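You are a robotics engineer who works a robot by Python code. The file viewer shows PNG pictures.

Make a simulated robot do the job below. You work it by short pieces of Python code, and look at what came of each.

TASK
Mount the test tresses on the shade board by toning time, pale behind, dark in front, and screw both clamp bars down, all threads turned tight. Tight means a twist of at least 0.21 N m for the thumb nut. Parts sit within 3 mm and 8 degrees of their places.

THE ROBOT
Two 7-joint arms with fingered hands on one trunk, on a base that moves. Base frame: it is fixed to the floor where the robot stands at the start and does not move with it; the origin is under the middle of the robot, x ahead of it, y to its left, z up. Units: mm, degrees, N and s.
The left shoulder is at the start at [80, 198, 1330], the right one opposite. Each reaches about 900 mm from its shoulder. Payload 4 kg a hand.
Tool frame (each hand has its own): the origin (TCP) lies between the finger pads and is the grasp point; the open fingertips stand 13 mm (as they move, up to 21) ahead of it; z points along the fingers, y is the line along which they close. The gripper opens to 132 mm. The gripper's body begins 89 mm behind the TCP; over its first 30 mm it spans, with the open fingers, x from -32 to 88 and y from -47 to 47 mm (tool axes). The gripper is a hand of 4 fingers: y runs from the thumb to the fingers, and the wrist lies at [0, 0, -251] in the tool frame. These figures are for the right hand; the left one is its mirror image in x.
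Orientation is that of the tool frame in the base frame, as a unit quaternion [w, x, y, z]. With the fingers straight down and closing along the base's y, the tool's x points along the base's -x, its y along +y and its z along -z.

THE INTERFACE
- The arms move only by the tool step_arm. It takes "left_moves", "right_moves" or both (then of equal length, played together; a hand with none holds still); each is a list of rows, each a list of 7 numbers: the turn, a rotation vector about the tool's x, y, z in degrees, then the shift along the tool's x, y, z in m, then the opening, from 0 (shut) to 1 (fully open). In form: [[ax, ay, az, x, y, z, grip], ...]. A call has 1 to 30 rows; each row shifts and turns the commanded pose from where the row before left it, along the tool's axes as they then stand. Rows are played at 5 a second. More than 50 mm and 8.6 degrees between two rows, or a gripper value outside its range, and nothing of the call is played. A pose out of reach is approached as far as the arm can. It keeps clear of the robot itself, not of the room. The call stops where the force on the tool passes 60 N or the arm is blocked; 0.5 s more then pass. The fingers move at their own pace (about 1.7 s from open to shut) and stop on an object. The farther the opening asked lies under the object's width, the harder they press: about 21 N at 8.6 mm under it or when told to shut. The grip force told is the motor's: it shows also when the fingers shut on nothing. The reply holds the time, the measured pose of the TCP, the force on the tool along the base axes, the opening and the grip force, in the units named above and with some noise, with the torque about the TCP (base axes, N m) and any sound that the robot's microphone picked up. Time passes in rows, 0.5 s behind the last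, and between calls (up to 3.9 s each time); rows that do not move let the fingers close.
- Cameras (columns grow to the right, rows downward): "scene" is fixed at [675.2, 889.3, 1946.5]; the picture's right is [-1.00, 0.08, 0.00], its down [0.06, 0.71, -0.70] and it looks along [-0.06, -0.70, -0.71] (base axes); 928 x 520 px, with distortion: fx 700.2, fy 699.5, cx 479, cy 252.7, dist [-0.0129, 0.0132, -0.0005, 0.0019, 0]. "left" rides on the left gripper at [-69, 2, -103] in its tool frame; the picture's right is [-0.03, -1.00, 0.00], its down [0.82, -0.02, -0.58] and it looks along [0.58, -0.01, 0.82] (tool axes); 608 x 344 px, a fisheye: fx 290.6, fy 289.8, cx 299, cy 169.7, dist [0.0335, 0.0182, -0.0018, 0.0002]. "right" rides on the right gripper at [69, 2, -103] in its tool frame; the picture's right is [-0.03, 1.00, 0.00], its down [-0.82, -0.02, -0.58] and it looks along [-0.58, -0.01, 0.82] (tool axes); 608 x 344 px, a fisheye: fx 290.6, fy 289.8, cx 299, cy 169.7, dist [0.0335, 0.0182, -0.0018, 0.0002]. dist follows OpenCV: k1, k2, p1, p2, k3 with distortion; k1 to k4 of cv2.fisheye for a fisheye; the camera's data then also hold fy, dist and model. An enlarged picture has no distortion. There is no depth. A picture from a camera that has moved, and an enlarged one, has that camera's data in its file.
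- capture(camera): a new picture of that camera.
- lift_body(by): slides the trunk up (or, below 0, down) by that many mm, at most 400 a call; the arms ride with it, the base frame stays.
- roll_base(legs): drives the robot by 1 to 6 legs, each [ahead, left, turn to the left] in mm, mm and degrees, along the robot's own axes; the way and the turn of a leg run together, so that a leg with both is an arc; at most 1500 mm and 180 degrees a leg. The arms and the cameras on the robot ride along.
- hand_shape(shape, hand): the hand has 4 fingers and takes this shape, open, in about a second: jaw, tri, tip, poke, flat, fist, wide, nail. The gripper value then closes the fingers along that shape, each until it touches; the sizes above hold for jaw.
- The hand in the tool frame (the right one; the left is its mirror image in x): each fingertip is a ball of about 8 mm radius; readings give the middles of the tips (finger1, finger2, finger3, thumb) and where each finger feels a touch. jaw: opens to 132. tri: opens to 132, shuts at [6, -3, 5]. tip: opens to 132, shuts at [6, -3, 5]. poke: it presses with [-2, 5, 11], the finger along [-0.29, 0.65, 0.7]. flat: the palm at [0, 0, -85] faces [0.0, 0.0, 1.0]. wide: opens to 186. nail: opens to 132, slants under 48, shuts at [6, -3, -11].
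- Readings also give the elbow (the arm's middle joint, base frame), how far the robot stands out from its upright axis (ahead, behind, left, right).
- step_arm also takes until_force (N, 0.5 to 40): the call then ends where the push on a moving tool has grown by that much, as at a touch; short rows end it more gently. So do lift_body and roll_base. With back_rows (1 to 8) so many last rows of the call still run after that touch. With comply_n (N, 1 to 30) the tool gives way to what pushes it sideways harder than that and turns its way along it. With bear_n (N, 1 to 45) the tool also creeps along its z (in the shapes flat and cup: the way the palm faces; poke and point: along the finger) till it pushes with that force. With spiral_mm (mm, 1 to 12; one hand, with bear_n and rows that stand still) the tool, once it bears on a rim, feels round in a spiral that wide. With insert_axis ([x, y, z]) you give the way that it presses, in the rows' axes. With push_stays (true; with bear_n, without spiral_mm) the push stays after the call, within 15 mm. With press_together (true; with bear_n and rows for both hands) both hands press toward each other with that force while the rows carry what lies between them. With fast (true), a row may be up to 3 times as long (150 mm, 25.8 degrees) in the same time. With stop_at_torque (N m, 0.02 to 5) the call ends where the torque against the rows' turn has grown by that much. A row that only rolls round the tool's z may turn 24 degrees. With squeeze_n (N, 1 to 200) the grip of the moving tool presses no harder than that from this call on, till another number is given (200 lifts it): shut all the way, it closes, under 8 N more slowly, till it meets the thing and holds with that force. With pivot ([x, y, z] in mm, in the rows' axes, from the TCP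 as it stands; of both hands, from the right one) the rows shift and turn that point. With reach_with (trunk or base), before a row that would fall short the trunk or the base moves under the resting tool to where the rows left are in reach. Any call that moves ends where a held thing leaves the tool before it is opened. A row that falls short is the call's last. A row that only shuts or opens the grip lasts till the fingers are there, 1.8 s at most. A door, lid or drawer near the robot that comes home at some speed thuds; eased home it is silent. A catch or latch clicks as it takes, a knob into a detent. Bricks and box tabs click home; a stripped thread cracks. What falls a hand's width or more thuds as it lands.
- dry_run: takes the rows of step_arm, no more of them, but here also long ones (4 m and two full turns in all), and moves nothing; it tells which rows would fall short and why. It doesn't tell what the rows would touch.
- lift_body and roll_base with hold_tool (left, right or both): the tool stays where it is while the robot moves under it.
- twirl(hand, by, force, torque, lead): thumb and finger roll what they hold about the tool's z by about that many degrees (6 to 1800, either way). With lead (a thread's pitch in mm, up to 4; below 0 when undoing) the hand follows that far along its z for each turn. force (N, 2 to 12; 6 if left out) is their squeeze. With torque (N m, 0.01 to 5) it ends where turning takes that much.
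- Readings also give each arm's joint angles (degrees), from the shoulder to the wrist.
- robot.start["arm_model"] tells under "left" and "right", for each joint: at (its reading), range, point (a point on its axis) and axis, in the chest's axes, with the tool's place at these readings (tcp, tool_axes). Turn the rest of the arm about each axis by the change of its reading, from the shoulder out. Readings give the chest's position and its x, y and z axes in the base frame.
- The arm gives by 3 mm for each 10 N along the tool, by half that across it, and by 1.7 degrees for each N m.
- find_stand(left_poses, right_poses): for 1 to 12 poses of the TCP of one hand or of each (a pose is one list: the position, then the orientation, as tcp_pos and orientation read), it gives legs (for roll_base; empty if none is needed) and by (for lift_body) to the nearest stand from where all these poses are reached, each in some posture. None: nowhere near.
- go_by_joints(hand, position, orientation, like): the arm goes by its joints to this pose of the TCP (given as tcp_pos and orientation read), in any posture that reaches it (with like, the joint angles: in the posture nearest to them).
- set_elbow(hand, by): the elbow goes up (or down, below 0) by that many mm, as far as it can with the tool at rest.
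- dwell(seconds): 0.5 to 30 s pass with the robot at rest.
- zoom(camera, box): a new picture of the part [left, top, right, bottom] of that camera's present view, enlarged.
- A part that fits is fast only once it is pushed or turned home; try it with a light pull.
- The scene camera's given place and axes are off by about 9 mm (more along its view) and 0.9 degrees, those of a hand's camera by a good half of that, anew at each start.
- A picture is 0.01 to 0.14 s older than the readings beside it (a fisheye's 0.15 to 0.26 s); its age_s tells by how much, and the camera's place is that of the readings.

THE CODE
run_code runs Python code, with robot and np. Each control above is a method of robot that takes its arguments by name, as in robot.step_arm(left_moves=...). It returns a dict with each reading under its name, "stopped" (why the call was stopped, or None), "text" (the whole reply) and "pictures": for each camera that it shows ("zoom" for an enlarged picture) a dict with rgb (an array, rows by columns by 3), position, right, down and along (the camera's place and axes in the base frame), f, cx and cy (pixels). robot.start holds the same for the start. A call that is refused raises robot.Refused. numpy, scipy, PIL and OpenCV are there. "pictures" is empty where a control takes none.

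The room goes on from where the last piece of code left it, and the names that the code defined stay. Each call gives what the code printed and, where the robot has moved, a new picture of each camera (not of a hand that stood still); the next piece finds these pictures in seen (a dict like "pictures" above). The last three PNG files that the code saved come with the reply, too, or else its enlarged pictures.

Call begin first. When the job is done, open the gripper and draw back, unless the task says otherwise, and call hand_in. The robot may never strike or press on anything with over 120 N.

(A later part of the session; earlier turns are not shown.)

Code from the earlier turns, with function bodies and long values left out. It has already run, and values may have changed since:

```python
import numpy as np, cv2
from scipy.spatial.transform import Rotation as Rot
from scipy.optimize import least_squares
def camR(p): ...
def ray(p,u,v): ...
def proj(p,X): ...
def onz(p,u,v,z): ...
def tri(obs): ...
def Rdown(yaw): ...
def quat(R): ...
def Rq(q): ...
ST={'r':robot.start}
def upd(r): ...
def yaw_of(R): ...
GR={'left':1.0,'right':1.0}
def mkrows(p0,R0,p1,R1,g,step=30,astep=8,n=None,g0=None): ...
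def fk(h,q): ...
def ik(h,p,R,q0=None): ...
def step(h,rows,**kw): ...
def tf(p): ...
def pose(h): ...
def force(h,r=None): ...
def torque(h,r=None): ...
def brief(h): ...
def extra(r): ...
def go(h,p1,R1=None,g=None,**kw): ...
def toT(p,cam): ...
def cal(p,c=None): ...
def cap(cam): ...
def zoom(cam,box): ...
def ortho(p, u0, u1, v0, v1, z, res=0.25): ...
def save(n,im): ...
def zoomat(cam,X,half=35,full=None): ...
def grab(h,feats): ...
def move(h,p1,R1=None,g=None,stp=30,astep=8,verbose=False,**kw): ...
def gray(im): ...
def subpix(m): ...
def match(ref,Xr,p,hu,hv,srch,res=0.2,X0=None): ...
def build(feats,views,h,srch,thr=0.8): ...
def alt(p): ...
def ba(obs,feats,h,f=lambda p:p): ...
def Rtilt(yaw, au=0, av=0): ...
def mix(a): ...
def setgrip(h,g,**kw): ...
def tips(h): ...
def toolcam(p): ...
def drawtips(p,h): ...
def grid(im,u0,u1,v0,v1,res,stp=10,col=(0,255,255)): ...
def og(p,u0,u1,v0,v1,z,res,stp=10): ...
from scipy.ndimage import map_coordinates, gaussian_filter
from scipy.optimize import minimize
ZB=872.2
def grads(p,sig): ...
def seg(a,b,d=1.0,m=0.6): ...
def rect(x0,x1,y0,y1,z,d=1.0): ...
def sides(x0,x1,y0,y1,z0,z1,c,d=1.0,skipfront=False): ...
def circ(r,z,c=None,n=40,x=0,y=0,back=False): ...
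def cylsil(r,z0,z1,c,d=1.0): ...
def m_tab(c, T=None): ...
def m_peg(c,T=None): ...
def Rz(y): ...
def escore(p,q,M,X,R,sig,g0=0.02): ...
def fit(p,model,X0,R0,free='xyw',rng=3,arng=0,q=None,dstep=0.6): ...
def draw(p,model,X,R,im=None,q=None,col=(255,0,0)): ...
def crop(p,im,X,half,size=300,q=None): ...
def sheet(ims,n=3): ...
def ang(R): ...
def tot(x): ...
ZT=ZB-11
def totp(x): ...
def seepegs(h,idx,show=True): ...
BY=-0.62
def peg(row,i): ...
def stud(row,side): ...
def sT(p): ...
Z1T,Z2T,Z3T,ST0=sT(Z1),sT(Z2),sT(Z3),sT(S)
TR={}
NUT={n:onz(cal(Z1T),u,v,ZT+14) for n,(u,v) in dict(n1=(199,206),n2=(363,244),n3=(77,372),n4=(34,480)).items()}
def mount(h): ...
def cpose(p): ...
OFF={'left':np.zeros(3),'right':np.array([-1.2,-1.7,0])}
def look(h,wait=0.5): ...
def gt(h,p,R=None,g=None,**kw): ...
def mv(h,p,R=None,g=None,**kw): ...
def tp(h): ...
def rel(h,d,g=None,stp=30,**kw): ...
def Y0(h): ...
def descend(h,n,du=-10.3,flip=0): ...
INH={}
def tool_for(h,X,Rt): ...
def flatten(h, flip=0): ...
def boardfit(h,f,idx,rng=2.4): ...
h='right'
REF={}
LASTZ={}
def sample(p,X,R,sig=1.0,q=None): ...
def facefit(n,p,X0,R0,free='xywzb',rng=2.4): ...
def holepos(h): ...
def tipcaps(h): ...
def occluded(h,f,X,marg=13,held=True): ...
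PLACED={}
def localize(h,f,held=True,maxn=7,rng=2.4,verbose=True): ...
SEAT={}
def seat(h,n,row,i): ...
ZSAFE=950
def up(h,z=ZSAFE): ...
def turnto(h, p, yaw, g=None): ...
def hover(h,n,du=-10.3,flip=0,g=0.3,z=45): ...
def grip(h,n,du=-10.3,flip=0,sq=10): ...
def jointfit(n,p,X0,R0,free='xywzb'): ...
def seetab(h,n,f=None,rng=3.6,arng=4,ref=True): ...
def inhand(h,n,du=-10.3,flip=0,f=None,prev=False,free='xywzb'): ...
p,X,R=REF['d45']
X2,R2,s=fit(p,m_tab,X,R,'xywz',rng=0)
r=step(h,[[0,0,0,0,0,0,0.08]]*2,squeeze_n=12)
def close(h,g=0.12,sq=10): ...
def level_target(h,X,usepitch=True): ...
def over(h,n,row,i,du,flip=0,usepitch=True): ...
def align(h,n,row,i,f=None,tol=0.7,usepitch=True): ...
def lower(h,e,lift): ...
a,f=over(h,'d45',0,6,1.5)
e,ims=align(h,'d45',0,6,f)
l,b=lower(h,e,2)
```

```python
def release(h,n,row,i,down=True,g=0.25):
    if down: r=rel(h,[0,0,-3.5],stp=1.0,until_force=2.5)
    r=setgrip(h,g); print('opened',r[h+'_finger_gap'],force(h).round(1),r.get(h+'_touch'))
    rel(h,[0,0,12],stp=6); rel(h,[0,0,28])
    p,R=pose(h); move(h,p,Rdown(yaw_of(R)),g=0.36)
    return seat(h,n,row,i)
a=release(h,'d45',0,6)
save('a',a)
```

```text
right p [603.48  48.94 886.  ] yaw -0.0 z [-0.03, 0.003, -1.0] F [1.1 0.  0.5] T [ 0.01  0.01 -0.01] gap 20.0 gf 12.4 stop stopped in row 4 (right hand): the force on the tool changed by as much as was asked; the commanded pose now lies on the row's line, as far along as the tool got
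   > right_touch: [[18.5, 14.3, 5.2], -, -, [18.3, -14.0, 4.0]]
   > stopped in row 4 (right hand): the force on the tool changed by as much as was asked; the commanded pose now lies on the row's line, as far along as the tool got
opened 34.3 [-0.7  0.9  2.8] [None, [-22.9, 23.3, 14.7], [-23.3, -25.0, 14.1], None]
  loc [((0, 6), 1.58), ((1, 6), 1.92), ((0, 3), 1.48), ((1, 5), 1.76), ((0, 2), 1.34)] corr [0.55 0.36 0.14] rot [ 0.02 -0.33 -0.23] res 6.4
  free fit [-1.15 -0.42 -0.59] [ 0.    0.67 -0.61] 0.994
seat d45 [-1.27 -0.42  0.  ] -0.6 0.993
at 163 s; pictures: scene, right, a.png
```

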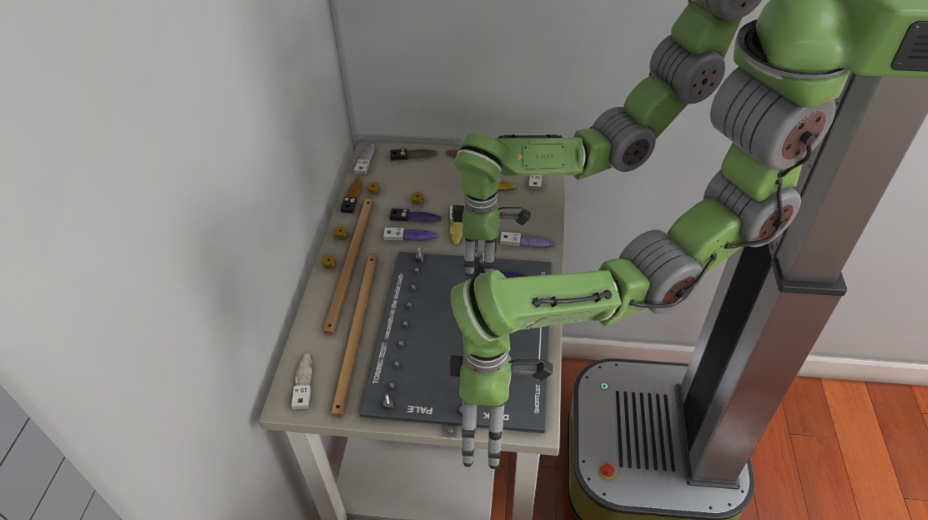

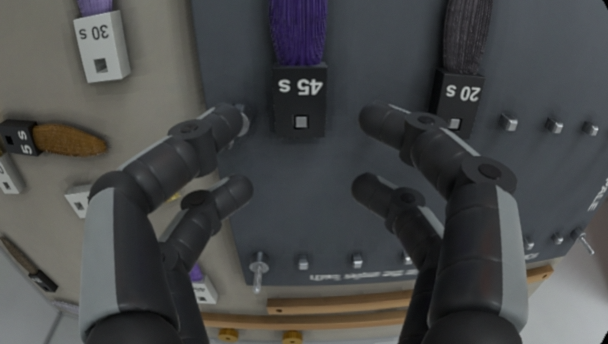

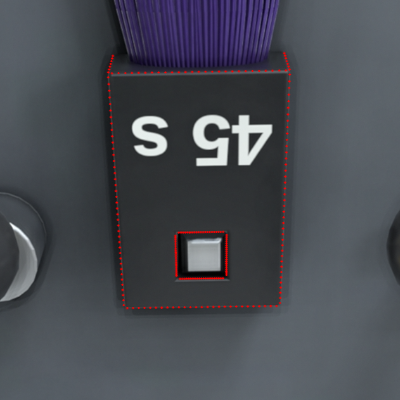

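```python
def m_pegtop(c): return rect(-2.87,2.87,-2.87,2.87,10,0.3)
def localize(h,f,held=True,maxn=7,rng=2.4,verbose=True):
    q=cal(f); t,_=cpose(f); cand=[]
    for row in (0,1):
        for i in range(7):
            X0=peg(row,i); top=X0+[0,0,10]; uv=proj(q,top)[0]
            if not(25<uv[0]<583 and 15<uv[1]<325): continue
            if np.linalg.norm(top-q['position'])>290: continue
            if occluded(h,f,top,held=held): continue
            cand.append((np.linalg.norm(top-t),row,i))
    cand.sort(); ob=[]; ims=[]; sh=np.zeros(3)
    for _,row,i in cand[:maxn]:
        X0=peg(row,i); p=zoomat(h,X0+[0,0,5],20,f)
        if p is None: continue
        m=m_pegtop if (row,i) in PLACED else m_peg
        X,R,s=fit(p,m,X0,Rz(BY),'xy',rng=rng,dstep=0.4 if m is m_pegtop else 0.6)
        if s>1.25: ob.append(((row,i),X0+[0,0,9],X+[0,0,9],s,0.25 if m is m_pegtop else 0.15))
        ims.append(crop(p,draw(p,m,X,R),X+[0,0,8],12,200))
    c=q['position']
    def res(x):
        D=Rot.from_rotvec(np.radians(x[3:])).as_matrix(); out=[]
        for _,Xt,Xm,s,sg in ob:
            d=D@(Xm-c); d/=np.linalg.norm(d); e=Xt-(c+x[:3]); out.append((e-d*(e@d))/sg)
        return np.r_[np.array(out).ravel(),x[:3]/0.9,x[3:]/0.15]
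    while True:
        o=least_squares(res,np.zeros(6),loss='soft_l1'); x=o.x
        rr=np.linalg.norm(o.fun[:-6].reshape(-1,3),axis=1)
        if len(ob)>2 and rr.max()>2.5: print('  drop',ob[rr.argmax()][0],rr.max().round(1)); ob.pop(rr.argmax())
        else: break
    D=Rot.from_rotvec(np.radians(x[3:])).as_matrix()
    t2=c+x[:3]+D@(t-c); OFF[h]=t2-f['tool'][0]
    if verbose: print('  loc',[(k,round(float(s),2)) for k,_,_,s,_ in ob],'corr',t2-t,'rot',x[3:],'res',rr.max().round(1) if ob else None)
    return len(ob),ims
def seat(h,n,row,i):
    TR[n]=(peg(row,i)+[0,0,11],BY); PLACED[(row,i)]=n
    f=look(h); k,ims=localize(h,f,held=False); corr=OFF[h]-(cpose(f)[0]-f['tool'][0])
    X0=TR[n][0]-corr
    p=zoomat(h,X0-[10,0,0],34,f)
    X,R,s=facefit(n,p,X0,Rz(BY),'xywz'); X,R,s,es=jointfit(n,p,X,R)
    print('seat',n,X+corr-TR[n][0],Rot.from_matrix(R).as_euler('xyz',degrees=True),'%.3f'%s); SEAT[n]=(X+corr,R)
    return crop(p,draw(p,m_tab,X,R),X-R[:,0]*10,34,400)
a=seat(h,'d45',0,6)
b=hover(h,'d30',g=0.27)
f=look(h); pn=zoomat(h,NUT['n2'],30,f)
save('a',np.hstack([a,b])); save('b',pn['rgb'])
```

```text
loc [((0, 6), 2.95), ((1, 6), 1.91), ((0, 3), 1.48), ((1, 5), 1.75), ((0, 2), 1.33)] corr [0.71 0.02 0.63] rot [-0.03 -0.13 -0.1 ] res 0.5
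seat d45 [-0.56 -0.58  0.13] [ 0.   -0.67 -0.47] 0.990
d30 [ 809.81 -129.66  872.2 ] -0.2 s=1.67 free z: [ 810.55 -129.59  870.76] 1.89 off [-0.97 -2.6   1.34]
at 169 s; pictures: scene, right, a.png, b.png
```

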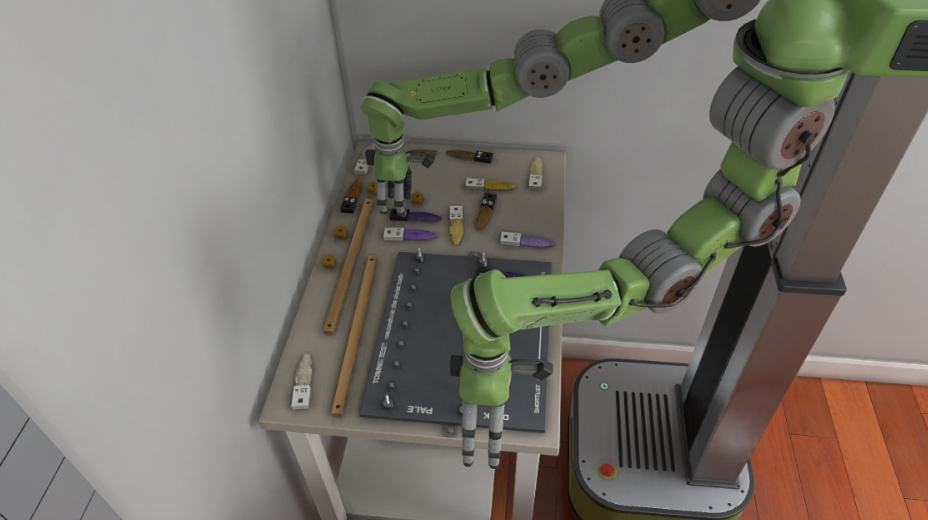

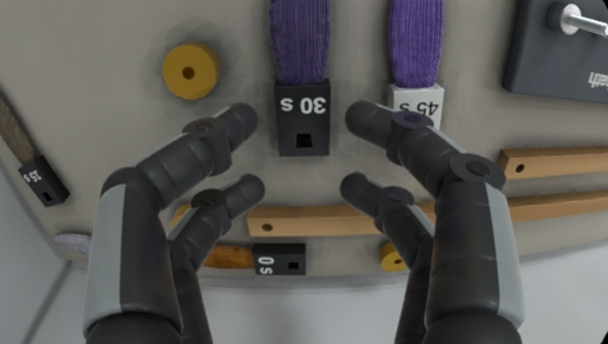

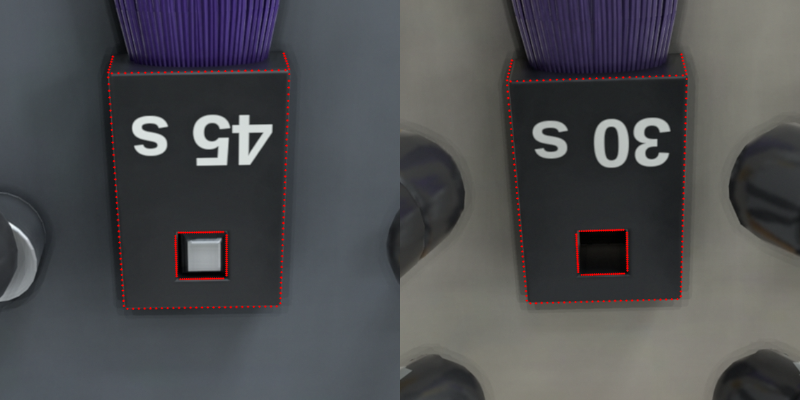

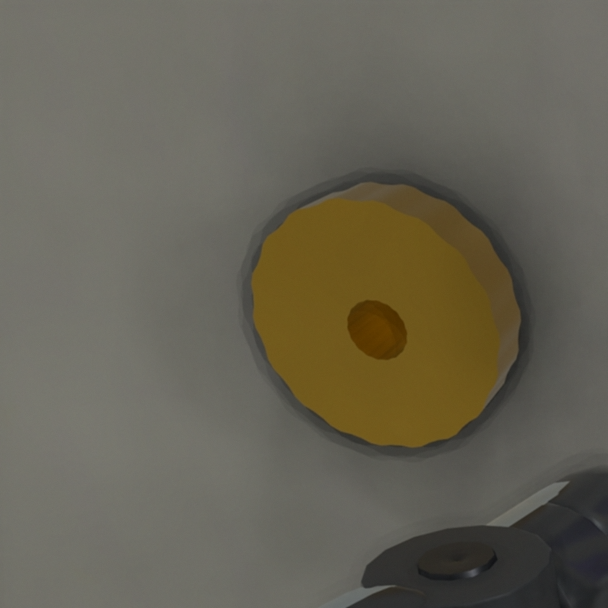

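```python
NT=dict(r=12.7,h=12.,b=3.1)
def m_nut(c,T=None):
    T=T or NT   # origin: centre of the top face
    return np.vstack([circ(T['r'],0,n=70),circ(T['b'],0,n=30),circ(T['r'],-T['h'],c,n=70),cylsil(T['r'],-T['h'],0,c)])
def nutdims(p,X0,zt):
    q=cal(p)
    def cost(x,sg):
        X=np.array([x[0],x[1],zt+x[3]]); T=dict(r=x[2],h=x[3],b=x[4])
        return -escore(p,q,m_nut(q['position']-X,T),X,np.eye(3),sg,0.01)
    best=None
    for hh in (10,12,14,16):
        X,R,s=fit(p,lambda c:m_nut(c,dict(r=12.7,h=hh,b=3.1)),[X0[0],X0[1],zt+hh],np.eye(3),'xy',rng=4.2)
        x=np.array([X[0],X[1],12.7,hh,3.1])
        for sg in (3,1.3):
            o=minimize(cost,x,args=(sg,),method='Nelder-Mead',options=dict(initial_simplex=np.vstack([x,x+np.eye(5)*0.4]),xatol=0.02,fatol=1e-4)); x=o.x
        print(x,o.fun)
nutdims(pn,NUT['n2'],ZT-1.3)
nutdims(Z1T,NUT['n2'],ZT)
```

```text
[ 769.49 -185.04   14.38   12.      2.57] -1.5039414542980112
[ 768.84 -184.05   14.06   12.26    3.37] -1.6595302997757113
[ 768.45 -183.16   13.71   14.34    3.31] -1.6363209206109164
[ 768.11 -182.79   13.72   15.29    3.29] -1.6684767938557428
[ 769.46 -183.12   13.84   16.1     3.07] -2.193177867706328
[ 769.59 -183.69   13.84   15.57    3.07] -2.1987712543711324
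[ 769.49 -183.23   13.82   15.98    3.07] -2.197492797969799
[ 769.49 -183.26   13.81   15.98    3.07] -2.1975776357274266
at 169 s; pictures: none, as the robot has not moved
```

```python
NT=dict(r=13.8,h=15.8,b=3.2)
for n in NUT: NUT[n]=np.array([NUT[n][0]-0.3,NUT[n][1]+2.5,ZT+NT['h']])
def seenut(h,n,f=None,rng=4.2):
    f=f or look(h); X=NUT[n]; p=zoomat(h,X,28,f)
    X,R,s=fit(p,m_nut,X,np.eye(3),'xy',rng=rng); X2,R,s2=fit(p,m_nut,X,np.eye(3),'xyz',rng=0)
    print(n,X,'%.2f'%s,X2,'%.2f'%s2); NUT[n]=X
    return crop(p,draw(p,m_nut,X,R),X,26,400)
X=NUT['n2']
gt(h,[X[0],X[1],ZT+50],Rdown(0),g=0.16)
a=seenut(h,'n2'); X=NUT['n2']
gt(h,[X[0],X[1],ZT+22],stp=10)
r=rel(h,[0,0,-6.5],stp=1.5,until_force=2.5,verbose=True)
b=seenut(h,'n2',rng=1.8); print(NUT['n2']-tp(h)); save('a',np.hstack([a,b]))
```

```text
n2 [ 766.82 -183.62  877.  ] 1.20 [ 767.64 -183.69  874.83] 1.35
right p [ 769.28 -180.29  875.8 ] yaw -0.2 z [-0.0, 0.004, -1.0] F [0.7 0.5 0.8] T [-0.03  0.02 -0.01] gap 20.9 gf 0.1 stop None
n2 [ 767.6  -183.16  877.  ] 1.33 [ 769.01 -183.15  874.8 ] 1.66
[-0.74  0.11  0.13]
at 173 s; pictures: scene, right, a.png
```

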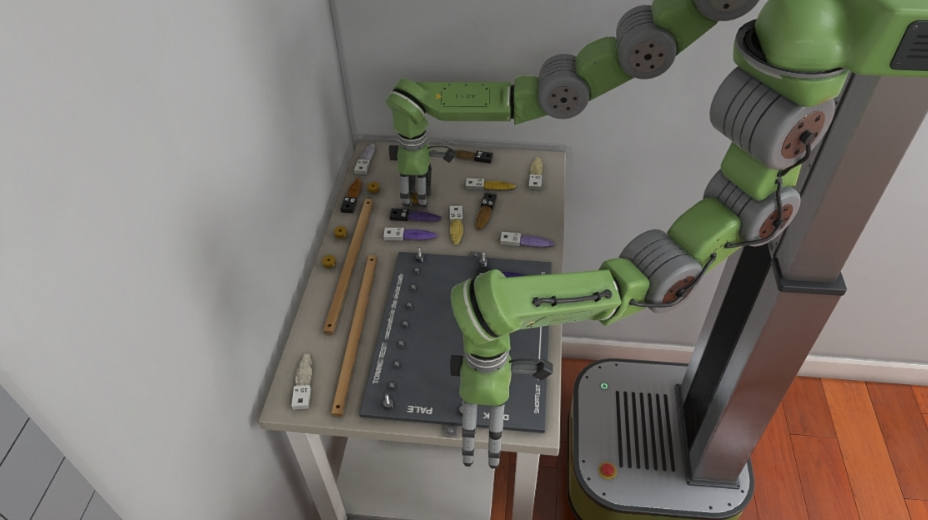

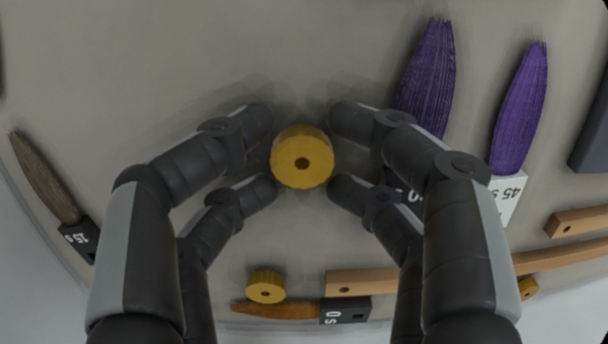

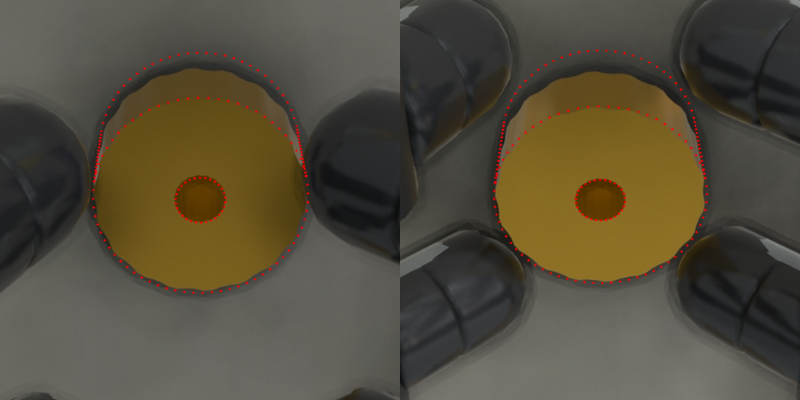

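```python
def grads(p,sig):
    ch=p.get('chan'); key=('g',sig,ch)
    if key not in p:
        L_=np.log(p['rgb'].astype(np.float32)+25)
        im=L_.mean(2) if ch is None else (0.5*(L_[...,0]+L_[...,1])-L_[...,2])+0.0*L_[...,0] if ch=='y' else 1.5*L_[...,1]-L_[...,2]
        p[key]=(gaussian_filter(im,sig,order=(0,1)),gaussian_filter(im,sig,order=(1,0)))
    return p[key]
f=look(h); pn2=zoomat(h,NUT['n2'],28,f)
for p in (pn2,pn,Z1T):
    p['chan']='n'; nutdims(p,NUT['n2'],ZT); print()
Z1T['chan']=None
```

```text
[ 771.39 -183.13   14.28   10.2    -1.96] -2.437594573508888
[ 771.4  -183.13   14.3    10.02    3.58] -2.4577134297181384
[ 769.31 -183.09   13.85   13.34    3.22] -2.1067705959758545
[ 767.46 -183.09   13.48   16.07    3.13] -1.9719160251081331

[ 769.1  -184.34   14.04   10.33    2.  ] -2.3471346855423274
[ 769.08 -184.37   14.04   10.26    3.35] -2.4430146344679495
[ 767.98 -182.54   13.56   14.63    3.22] -2.122886393591685
[ 767.63 -181.98   13.4    16.      3.19] -2.1044767963588917

[ 770.76 -189.89   13.49    9.88    2.68] -2.59355968040246
[ 770.75 -189.84   13.46   10.01    2.72] -2.5957356080222467
[ 770.76 -189.9    13.5     9.86    2.7 ] -2.5935238625536634
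[ 769.06 -182.48   13.13   17.      2.66] -2.2649152177417773
at 174 s; pictures: scene, 370_zoom.png
```

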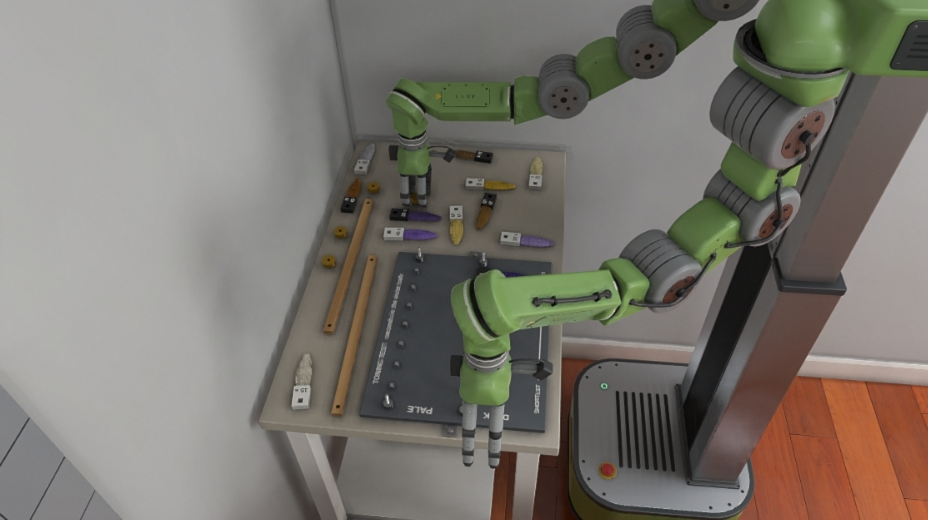

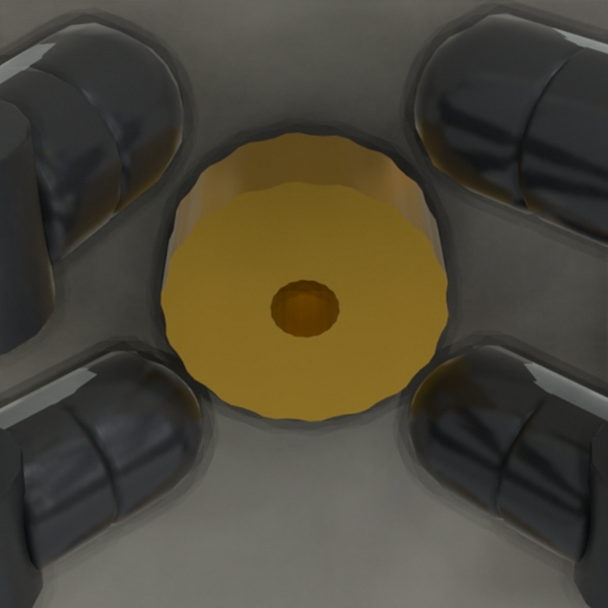

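```python
NT=dict(r=13.5,h=10.,b=3.1); NH=16.0
def seenut(h,n,f=None,rng=4.2):
    f=f or look(h); X=NUT[n]; p=zoomat(h,X,28,f); p['chan']='n'
    X,R,s=fit(p,m_nut,X,np.eye(3),'xy',rng=rng); X2,R,s2=fit(p,m_nut,X,np.eye(3),'xyz',rng=0)
    print(n,X,'%.2f'%s,X2,'%.2f'%s2); NUT[n]=X
    return crop(p,draw(p,m_nut,X,R),X,26,400)
def nutinhand(h,f=None,x0=(0,0,0)):
    f=f or look(h); t,R=cpose(f); X=t+R@np.array(x0,float); p=zoomat(h,X,28,f); p['chan']='n'
    X,Rn,s=fit(p,m_nut,X,np.eye(3),'xy',rng=3); X2,R2,s2=fit(p,m_nut,X,np.eye(3),'xyz',rng=0); X3,R3,s3=fit(p,m_nut,X2,np.eye(3),'xyzab',rng=0)
    print('nut in hand',R.T@(X2-t),'%.2f'%s2,'| free',R.T@(X3-t),Rot.from_matrix(R3).as_euler('xyz',degrees=True),'%.2f'%s3)
    INH[h]=(R.T@(X2-t),R.T); return crop(p,draw(p,m_nut,X3,R3),X3,26,400)
a=seenut(h,'n2',rng=1.8); print(NUT['n2']-tp(h))
r=step(h,[[0,0,0,0,0,0,0.0]]*2,squeeze_n=10); brief(h); extra(r); print(tips(h))
rel(h,[0,0,16],stp=8); rel(h,[0,0,24]); b=nutinhand(h); brief(h); save('a',np.hstack([a,b]))
```

```text
n2 [ 767.58 -183.15  877.  ] 2.05 [ 767.68 -183.14  876.83] 2.06
[-0.86  0.11  0.23]
right p [ 768.04 -181.84  875.9 ] yaw -0.0 z [0.002, 0.002, -1.0] F [ 0.3  0.7 -0.2] T [0.02 0.04 0.02] gap 0.0 gf 7.6 stop None
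   > left_mean force: [0.12, -0.16, -0.05]
   > right_mean force: [0.02, -0.01, 0.06]
   > right_touch: [[15.8, 0.7, 4.4], [-12.8, 0.8, 2.9], [-13.0, -3.0, 2.9], -]
[[ 18.3   2.9   4.2]
 [-17.9   2.1   2.2]
 [-17.8  -4.7   3.6]
 [ 20.3  -3.8   3.7]]
nut in hand [ 0.32 -1.77  3.3 ] 0.87 | free [ 1.06 -1.71  1.75] [-4.4   6.   -0.23] 1.06
right p [ 768.39 -179.85  916.3 ] yaw -0.0 z [0.002, 0.002, -1.0] F [-0.1 -0.6 -0.8] T [-0.02 -0.   -0.03] gap 0.0 gf 9.2 stop None
at 179 s; pictures: scene, right, a.png
```

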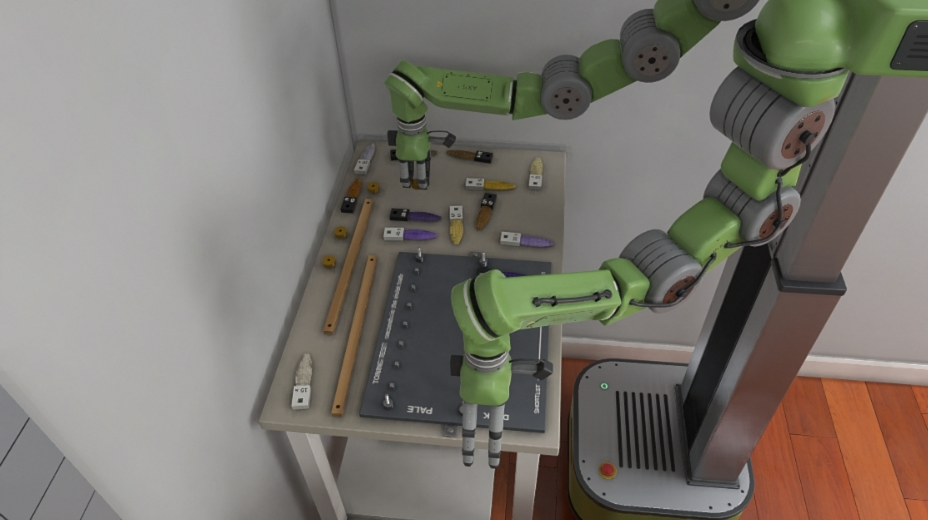

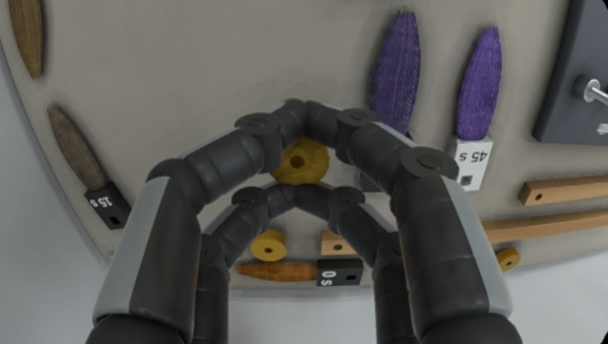

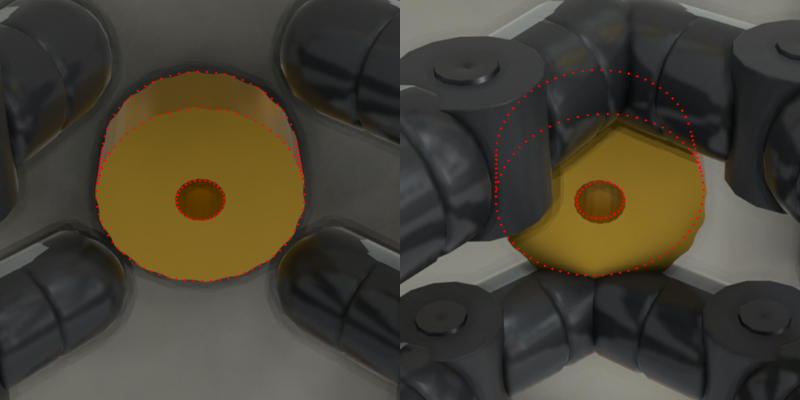

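```python
gt(h,[750,-255,916],stp=15); gt(h,[750,-255,882],stp=10)
r=rel(h,[0,0,-8],stp=1.5,until_force=2,verbose=True)
setgrip(h,0.2); rel(h,[0,0,35],stp=12); NUT['n2']=np.array([750,-256,ZT+NH]); a=seenut(h,'n2')
b=hover(h,'d30',g=0.28); c=grip(h,'d30'); save('a',np.hstack([a,b,c]))
```

```text
right p [ 750.17 -252.32  875.9 ] yaw -0.0 z [-0.0, 0.004, -1.0] F [ 0.6 -0.2  0.1] T [-0.01  0.02 -0.02] gap 0.0 gf 9.8 stop stopped in row 6 (right hand): the force on the tool changed by as much as was asked; the commanded pose now lies on the row's line, as far along as the tool got
   > stopped in row 6 (right hand): the force on the tool changed by as much as was asked; the commanded pose now lies on the row's line, as far along as the tool got
n2 [ 751.98 -259.76  877.2 ] 0.29 [ 760.02 -261.85  860.67] 0.35
d30 [ 811.46 -128.17  872.2 ] 0.1 s=1.59 free z: [ 812.15 -128.19  870.78] 1.68 off [-0.34 -2.35  1.02]
touch [ 797.66 -128.57  879.12] [ 0.1 -0.3  0.2] False
Traceback (most recent call last):
  File "code41", line 5, in <module>
    b=hover(h,'d30',g=0.28); c=grip(h,'d30'); save('a',np.hstack([a,b,c]))
                               ~~~~^^^^^^^^^
  File "code32", line 17, in grip
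    if abs(tp(h)[2]-ZT-13.8)>2.5: raise RuntimeError('touch height odd')
                                  ^^^^^^^^^^^^^^^^^^^^^^^^^^^^^^^^^^^^^^
RuntimeError: touch height odd
at 194 s; pictures: scene, right, 389_zoom.png, 395_zoom.png
```

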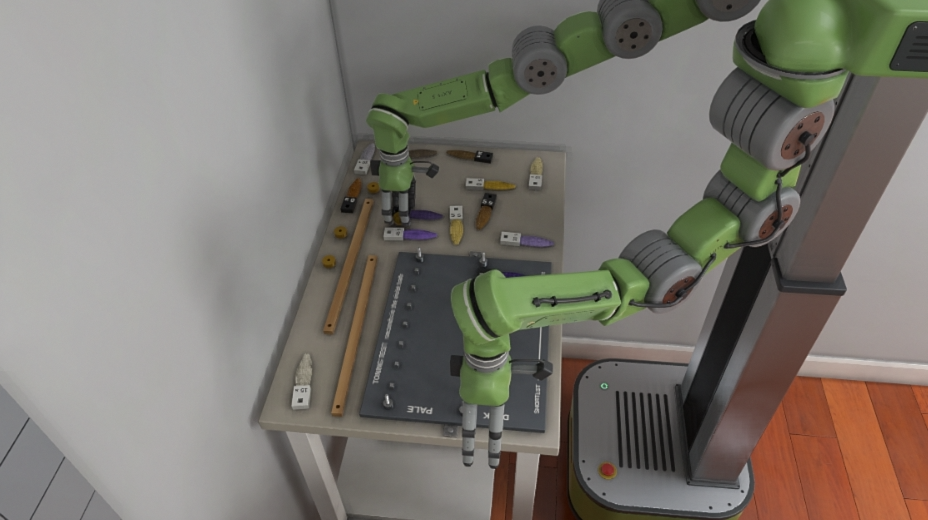

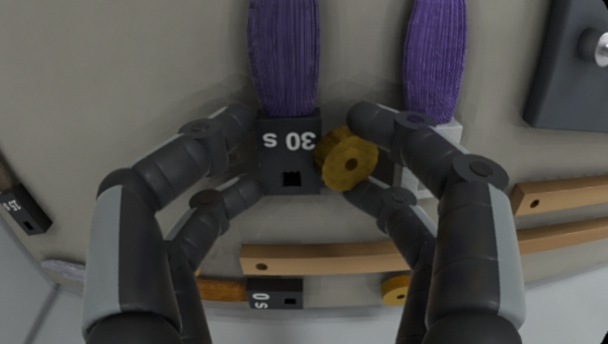

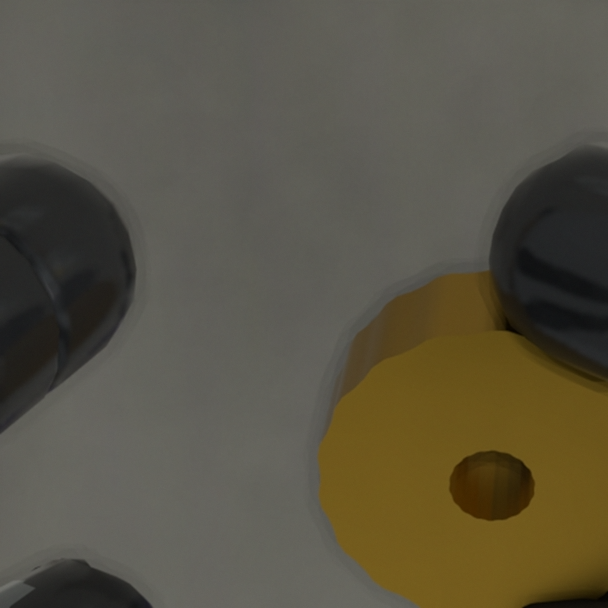

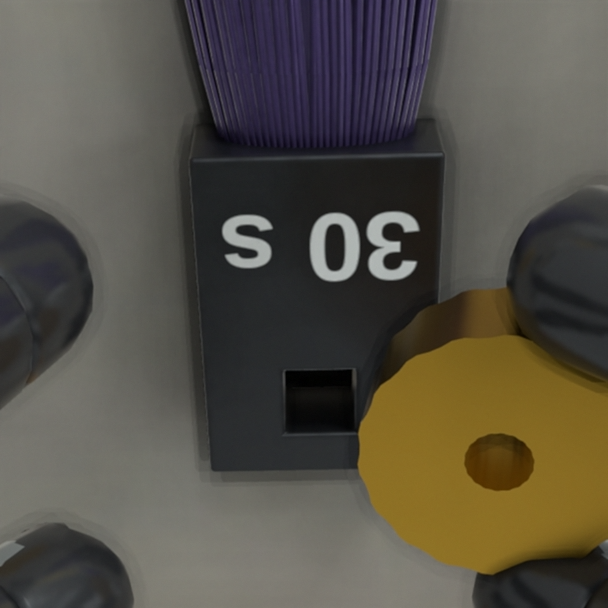

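```python
r=upd(robot.dwell(seconds=0.5)); brief(h); extra(r); print(tips(h), r['right_joint angles'], r['chest position'])
a=zoom(h,[250,80,420,230])
r=rel(h,[-3,0,22],stp=4,verbose=True)
b=zoom(h,[250,80,420,230])
s=cap('scene'); uv=proj(cal(s),tp(h))[0]; c=zoom('scene',[uv[0]-45,uv[1]-35,uv[0]+45,uv[1]+25])
save('a',np.hstack([a['rgb'],b['rgb']])); save('b',c['rgb'])
```

```text
right p [ 797.7  -126.27  877.7 ] yaw -0.6 z [0.0, 0.0, -1.0] F [-0.7  0.7 -0.6] T [-0.01 -0.    0.02] gap 36.8 gf 0.0 stop None
   > left_mean force: [0.1, -0.2, -0.18]
   > right_mean force: [0.62, 0.0, 0.59]
   > right_touch: [[12.7, 25.0, 3.8], [-13.4, 24.3, 4.6], [-17.6, -18.7, 5.3], [19.3, -19.0, 4.8]]
[[ 18.5  26.9   4.4]
 [-17.8  25.9   5.3]
 [-18.1 -26.8   5.2]
 [ 18.  -26.7   4.4]] [-6.6, 63.2, -11.3, 22.4, 154.2, 88.3, 71.4] [132.2, -23.0, 1399.6]
right p [ 793.71 -127.82  899.2 ] yaw -0.6 z [0.0, 0.0, -1.0] F [-0.5  0.1 -0.1] T [-0.04  0.    0.  ] gap 37.2 gf 0.1 stop None
   > right_touch: [[12.5, 23.7, 4.5], [-12.3, 25.1, 5.0], -, -]
at 197 s; pictures: scene, right, a.png, b.png
```

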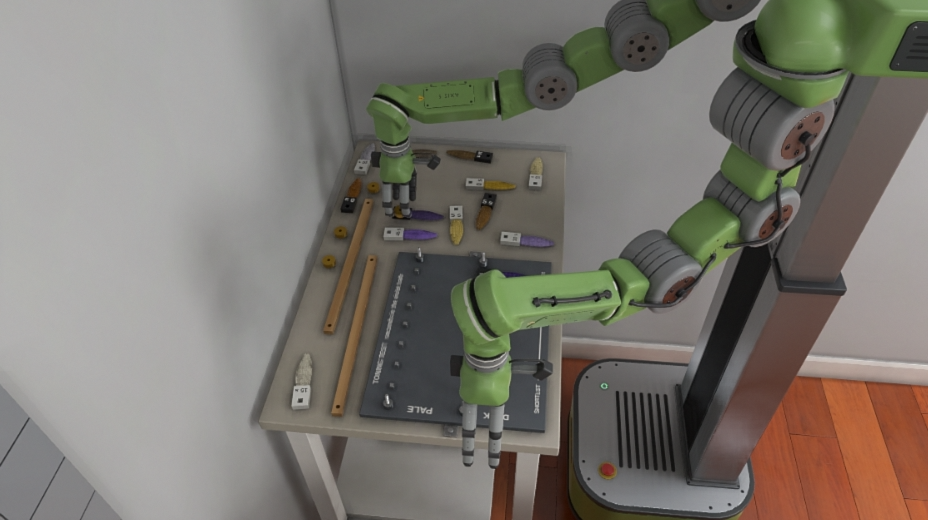

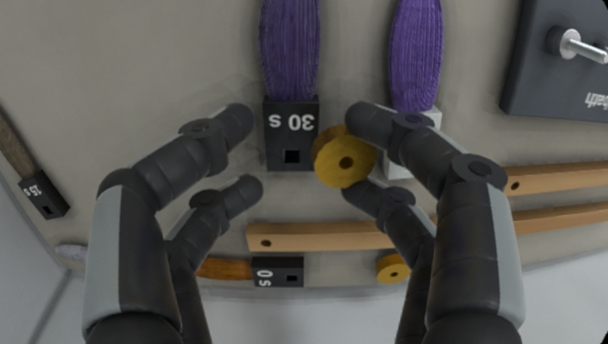

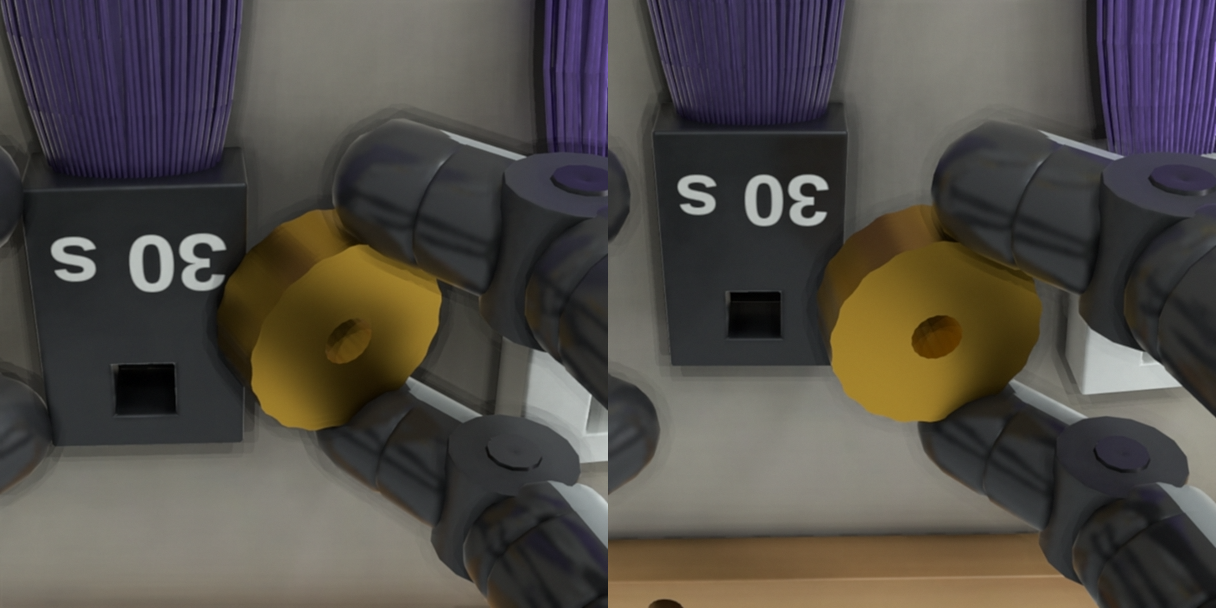

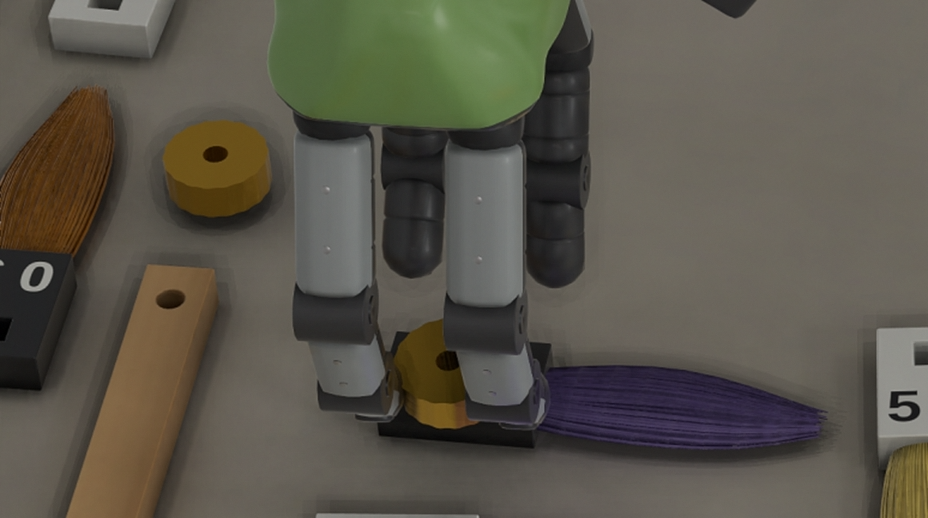

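```python
gt(h,[770,-125,ZSAFE],Rdown(0),stp=15)
P=peg(0,2)
turnto(h,[P[0]-45,P[1]-100,ZSAFE],-90)
gt(h,[P[0]-4-14-6-22,P[1],ZB+16+12],Rdown(-90),stp=15)
f=look(h); localize(h,f,held=False)
gt(h,[P[0]-4-14-6-22,P[1],ZB+16+6])
r=rel(h,[0,0,-8],stp=1.0,until_force=3.5,verbose=True); print(tp(h)-P)
f=look(h); a=zoom(h,[250,70,440,240]); save('a',a['rgb']); print(ST['r']['right_joint angles'])
```

```text
right p [559.39 161.23 934.1 ] yaw -90.0 z [-0.003, -0.0, -1.0] F [ 0.4  0.2 -0.6] T [0.01 0.07 0.01] gap 37.3 gf 0.0 stop None
   > right_touch: [[11.2, 24.9, 5.2], [-12.7, 25.4, 4.6], -, -]
   > right hand out of reach, approached as far as the arm can: row 3 (row 3: joint 7 at its end (1 is at the shoulder); short by 8.0 mm and 0.0 degrees)
Traceback (most recent call last):
  File "code43", line 5, in <module>
    gt(h,[P[0]-4-14-6-22,P[1],ZB+16+12],Rdown(-90),stp=15)
    ~~^^^^^^^^^^^^^^^^^^^^^^^^^^^^^^^^^^^^^^^^^^^^^^^^^^^^
  File "code22", line 9, in gt
    def gt(h,p,R=None,g=None,**kw): return go(h,np.array(p,float)-OFF[h],R,g,**kw)
                                           ~~^^^^^^^^^^^^^^^^^^^^^^^^^^^^^^^^^^^^^
  File "code9", line 26, in go
    if not r['ok']: raise RuntimeError('move failed')
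                    ^^^^^^^^^^^^^^^^^^^^^^^^^^^^^^^^^
RuntimeError: move failed
at 203 s; pictures: scene, right
```

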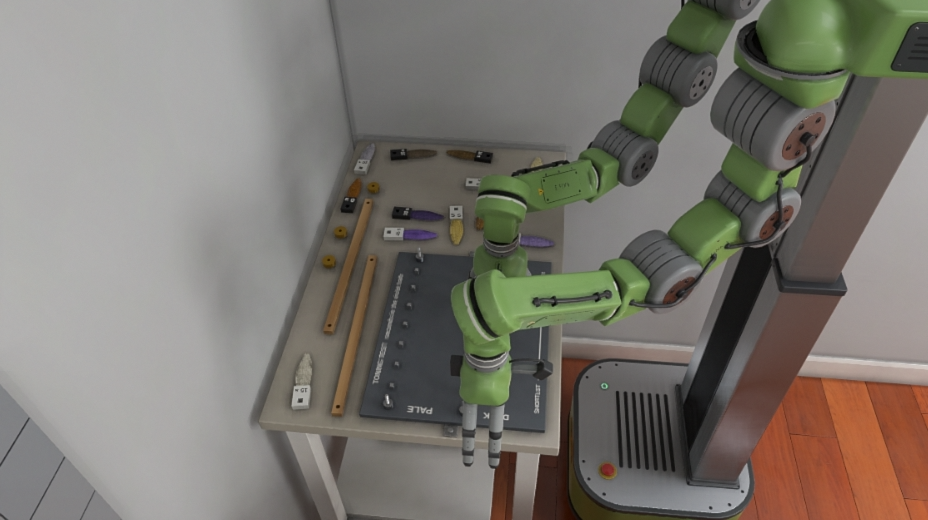

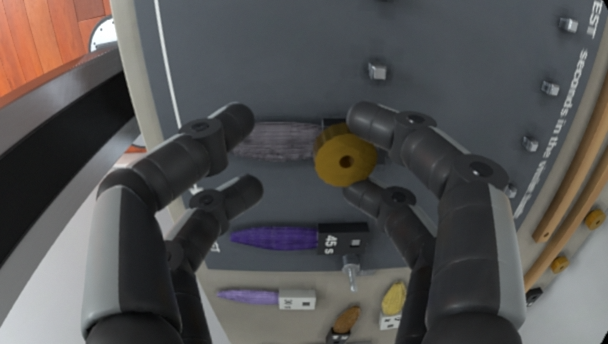

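```python
up(h); P=peg(0,3)
gt(h,[600,140,ZSAFE],Rdown(0)); gt(h,[P[0]+46,P[1],ZSAFE],Rdown(90))
gt(h,[P[0]+46,P[1],ZB+16+12],Rdown(90),stp=15)
f=look(h); localize(h,f,held=False)
gt(h,[P[0]+46,P[1],ZB+16+6])
r=rel(h,[0,0,-8],stp=1.0,until_force=3.5,verbose=True); print(tp(h)-P)
f=look(h); a=zoom(h,[250,70,440,240]); save('a',a['rgb']); print(ST['r']['right_joint angles'])
```

```text
loc [((0, 4), 2.33), ((1, 4), 1.81), ((0, 1), 1.77), ((0, 0), 1.66)] corr [ 0.82 -0.47 -0.62] rot [ 0.02 -0.02  0.02] res 0.5
right p [649.62 186.43 888.  ] yaw 89.9 z [0.004, 0.005, -1.0] F [-1.2 -0.6  2.3] T [ 0.   -0.01  0.03] gap 36.6 gf 0.0 stop None
   > right_touch: [[13.9, 25.0, 7.8], [-11.8, 25.3, 5.4], -, -]
[45.85 -0.68 16.91]
[-41.1, 50.2, -1.3, 35.0, 149.2, 100.4, 10.2]
at 215 s; pictures: scene, right, a.png
```

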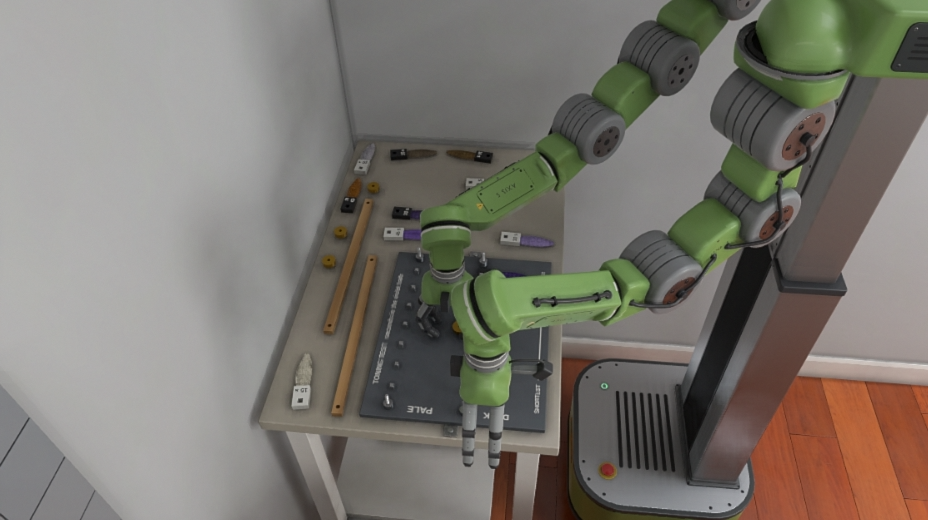

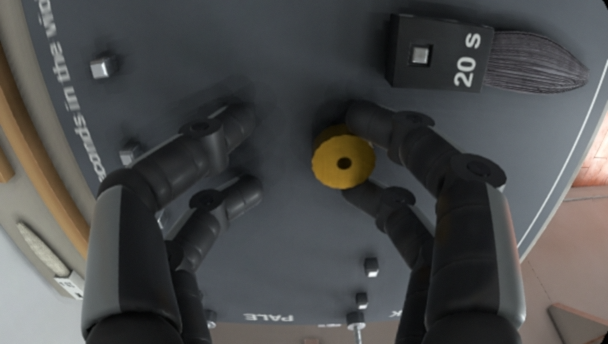

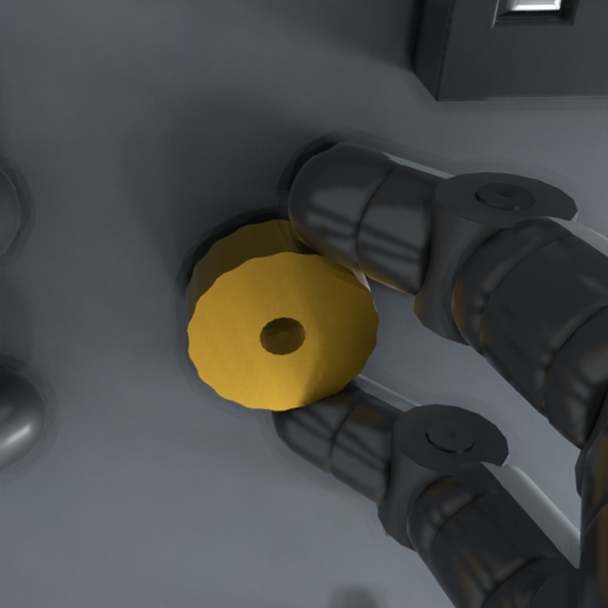

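```python
ims=[]
for k in range(3):
    r=rel(h,[-7,0,0],stp=1.0,until_force=12,verbose=True)
    ims.append(cv2.resize(zoom(h,[230,70,420,240])['rgb'],(400,400)))
    if r['stopped']: break
save('a',np.hstack(ims))
```

```text
right p [641.81 186.32 885.8 ] yaw 89.9 z [0.001, 0.004, -1.0] F [0.3 0.3 0.9] T [-0.04  0.03  0.02] gap 37.0 gf 0.0 stop None
   > right_touch: [[19.9, 25.6, 14.9], -, -, -]
right p [635.24 186.13 886.8 ] yaw 89.9 z [0.001, 0.004, -1.0] F [ 0.3  0.3 -0.4] T [-0.01 -0.    0.01] gap 37.0 gf 0.1 stop None
right p [629.02 186.21 887.4 ] yaw 89.9 z [0.004, 0.005, -1.0] F [-0.5  0.3  0.5] T [ 0.01  0.02 -0.02] gap 37.5 gf 0.0 stop None
at 220 s; pictures: scene, right, a.png
```

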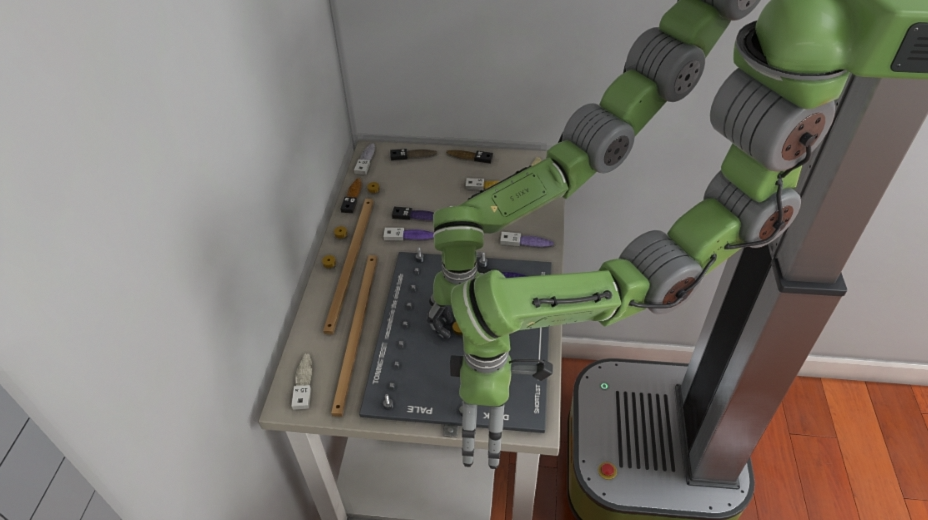

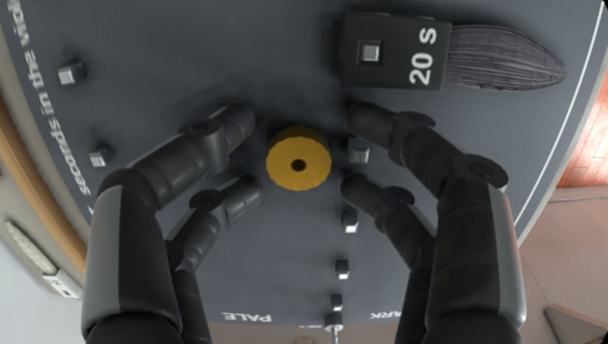

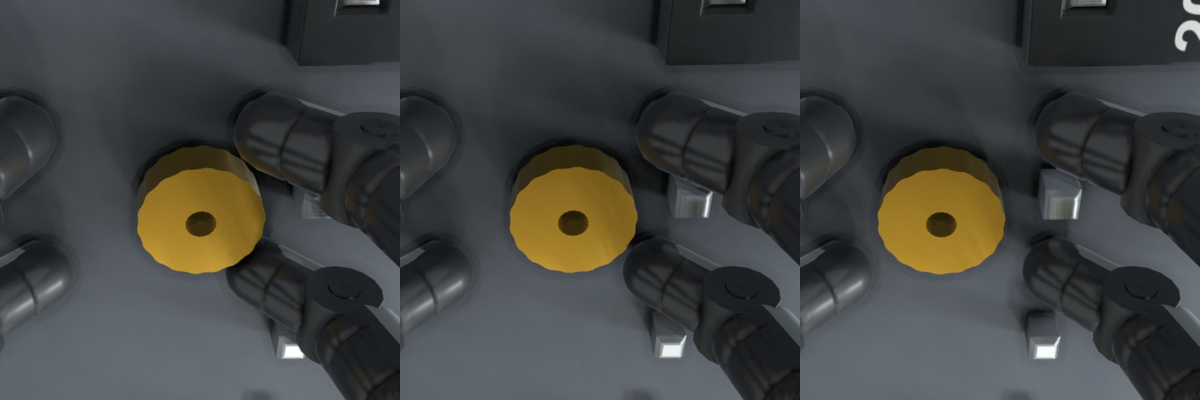

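```python
def nuthover(h,n,yaw,pair=1,g=0.3,z=32):
    X=NUT[n]; R=Rdown(yaw); off=R[:,0]*18*pair*(1 if h=='right' else -1)
    up(h); turnto(h,[*(X-off)[:2],ZSAFE],yaw,g); gt(h,X-off+[0,0,z],R)
    return seenut(h,n)
def nutgrip(h,n,yaw,pair=1,sq=12):
    X=NUT[n]; R=Rdown(yaw); sx=18*pair*(1 if h=='right' else -1); off=R[:,0]*sx
    gt(h,X-off+[0,0,6],R,stp=10); mv(h,X-off,R,stp=2,until_force=2.5)
    im=seenut(h,n,rng=1.8); e=NUT[n]-off-tp(h); print('centre err',e)
    if np.linalg.norm(e)>1.2: rel(h,e)
    r=step(h,[[0,0,0,0,0,0,0.05]]*2,squeeze_n=sq); print(r[h+'_finger_gap'],r[h+'_gripper_force'],r.get(h+'_touch'))
    rel(h,[0,0,16],stp=8); rel(h,[0,0,24])
    return nutinhand(h,x0=(sx,0,0))
NUT['n2']=np.array([631,184,ZB+NH]); rel(h,[0,0,30],stp=10)
a=nuthover(h,'n2',0); b=nutgrip(h,'n2',0); save('a',np.hstack([a,b]))
```

```text
n2 [630.01 185.26 888.2 ] 2.27 [629.45 185.28 889.94] 2.44
n2 [629.41 184.66 888.2 ] 2.39 [629.3  184.66 888.46] 2.42
centre err [-1.17 -0.36  0.07]
15.0 11.9 [[18.4, 15.4, 6.1], None, None, [19.1, -11.8, 6.1]]
nut in hand [18.11  1.79  0.46] 1.94 | free [18.09  1.8   0.56] [-0.19 -0.77  0.  ] 1.95
at 233 s; pictures: scene, right, a.png
```

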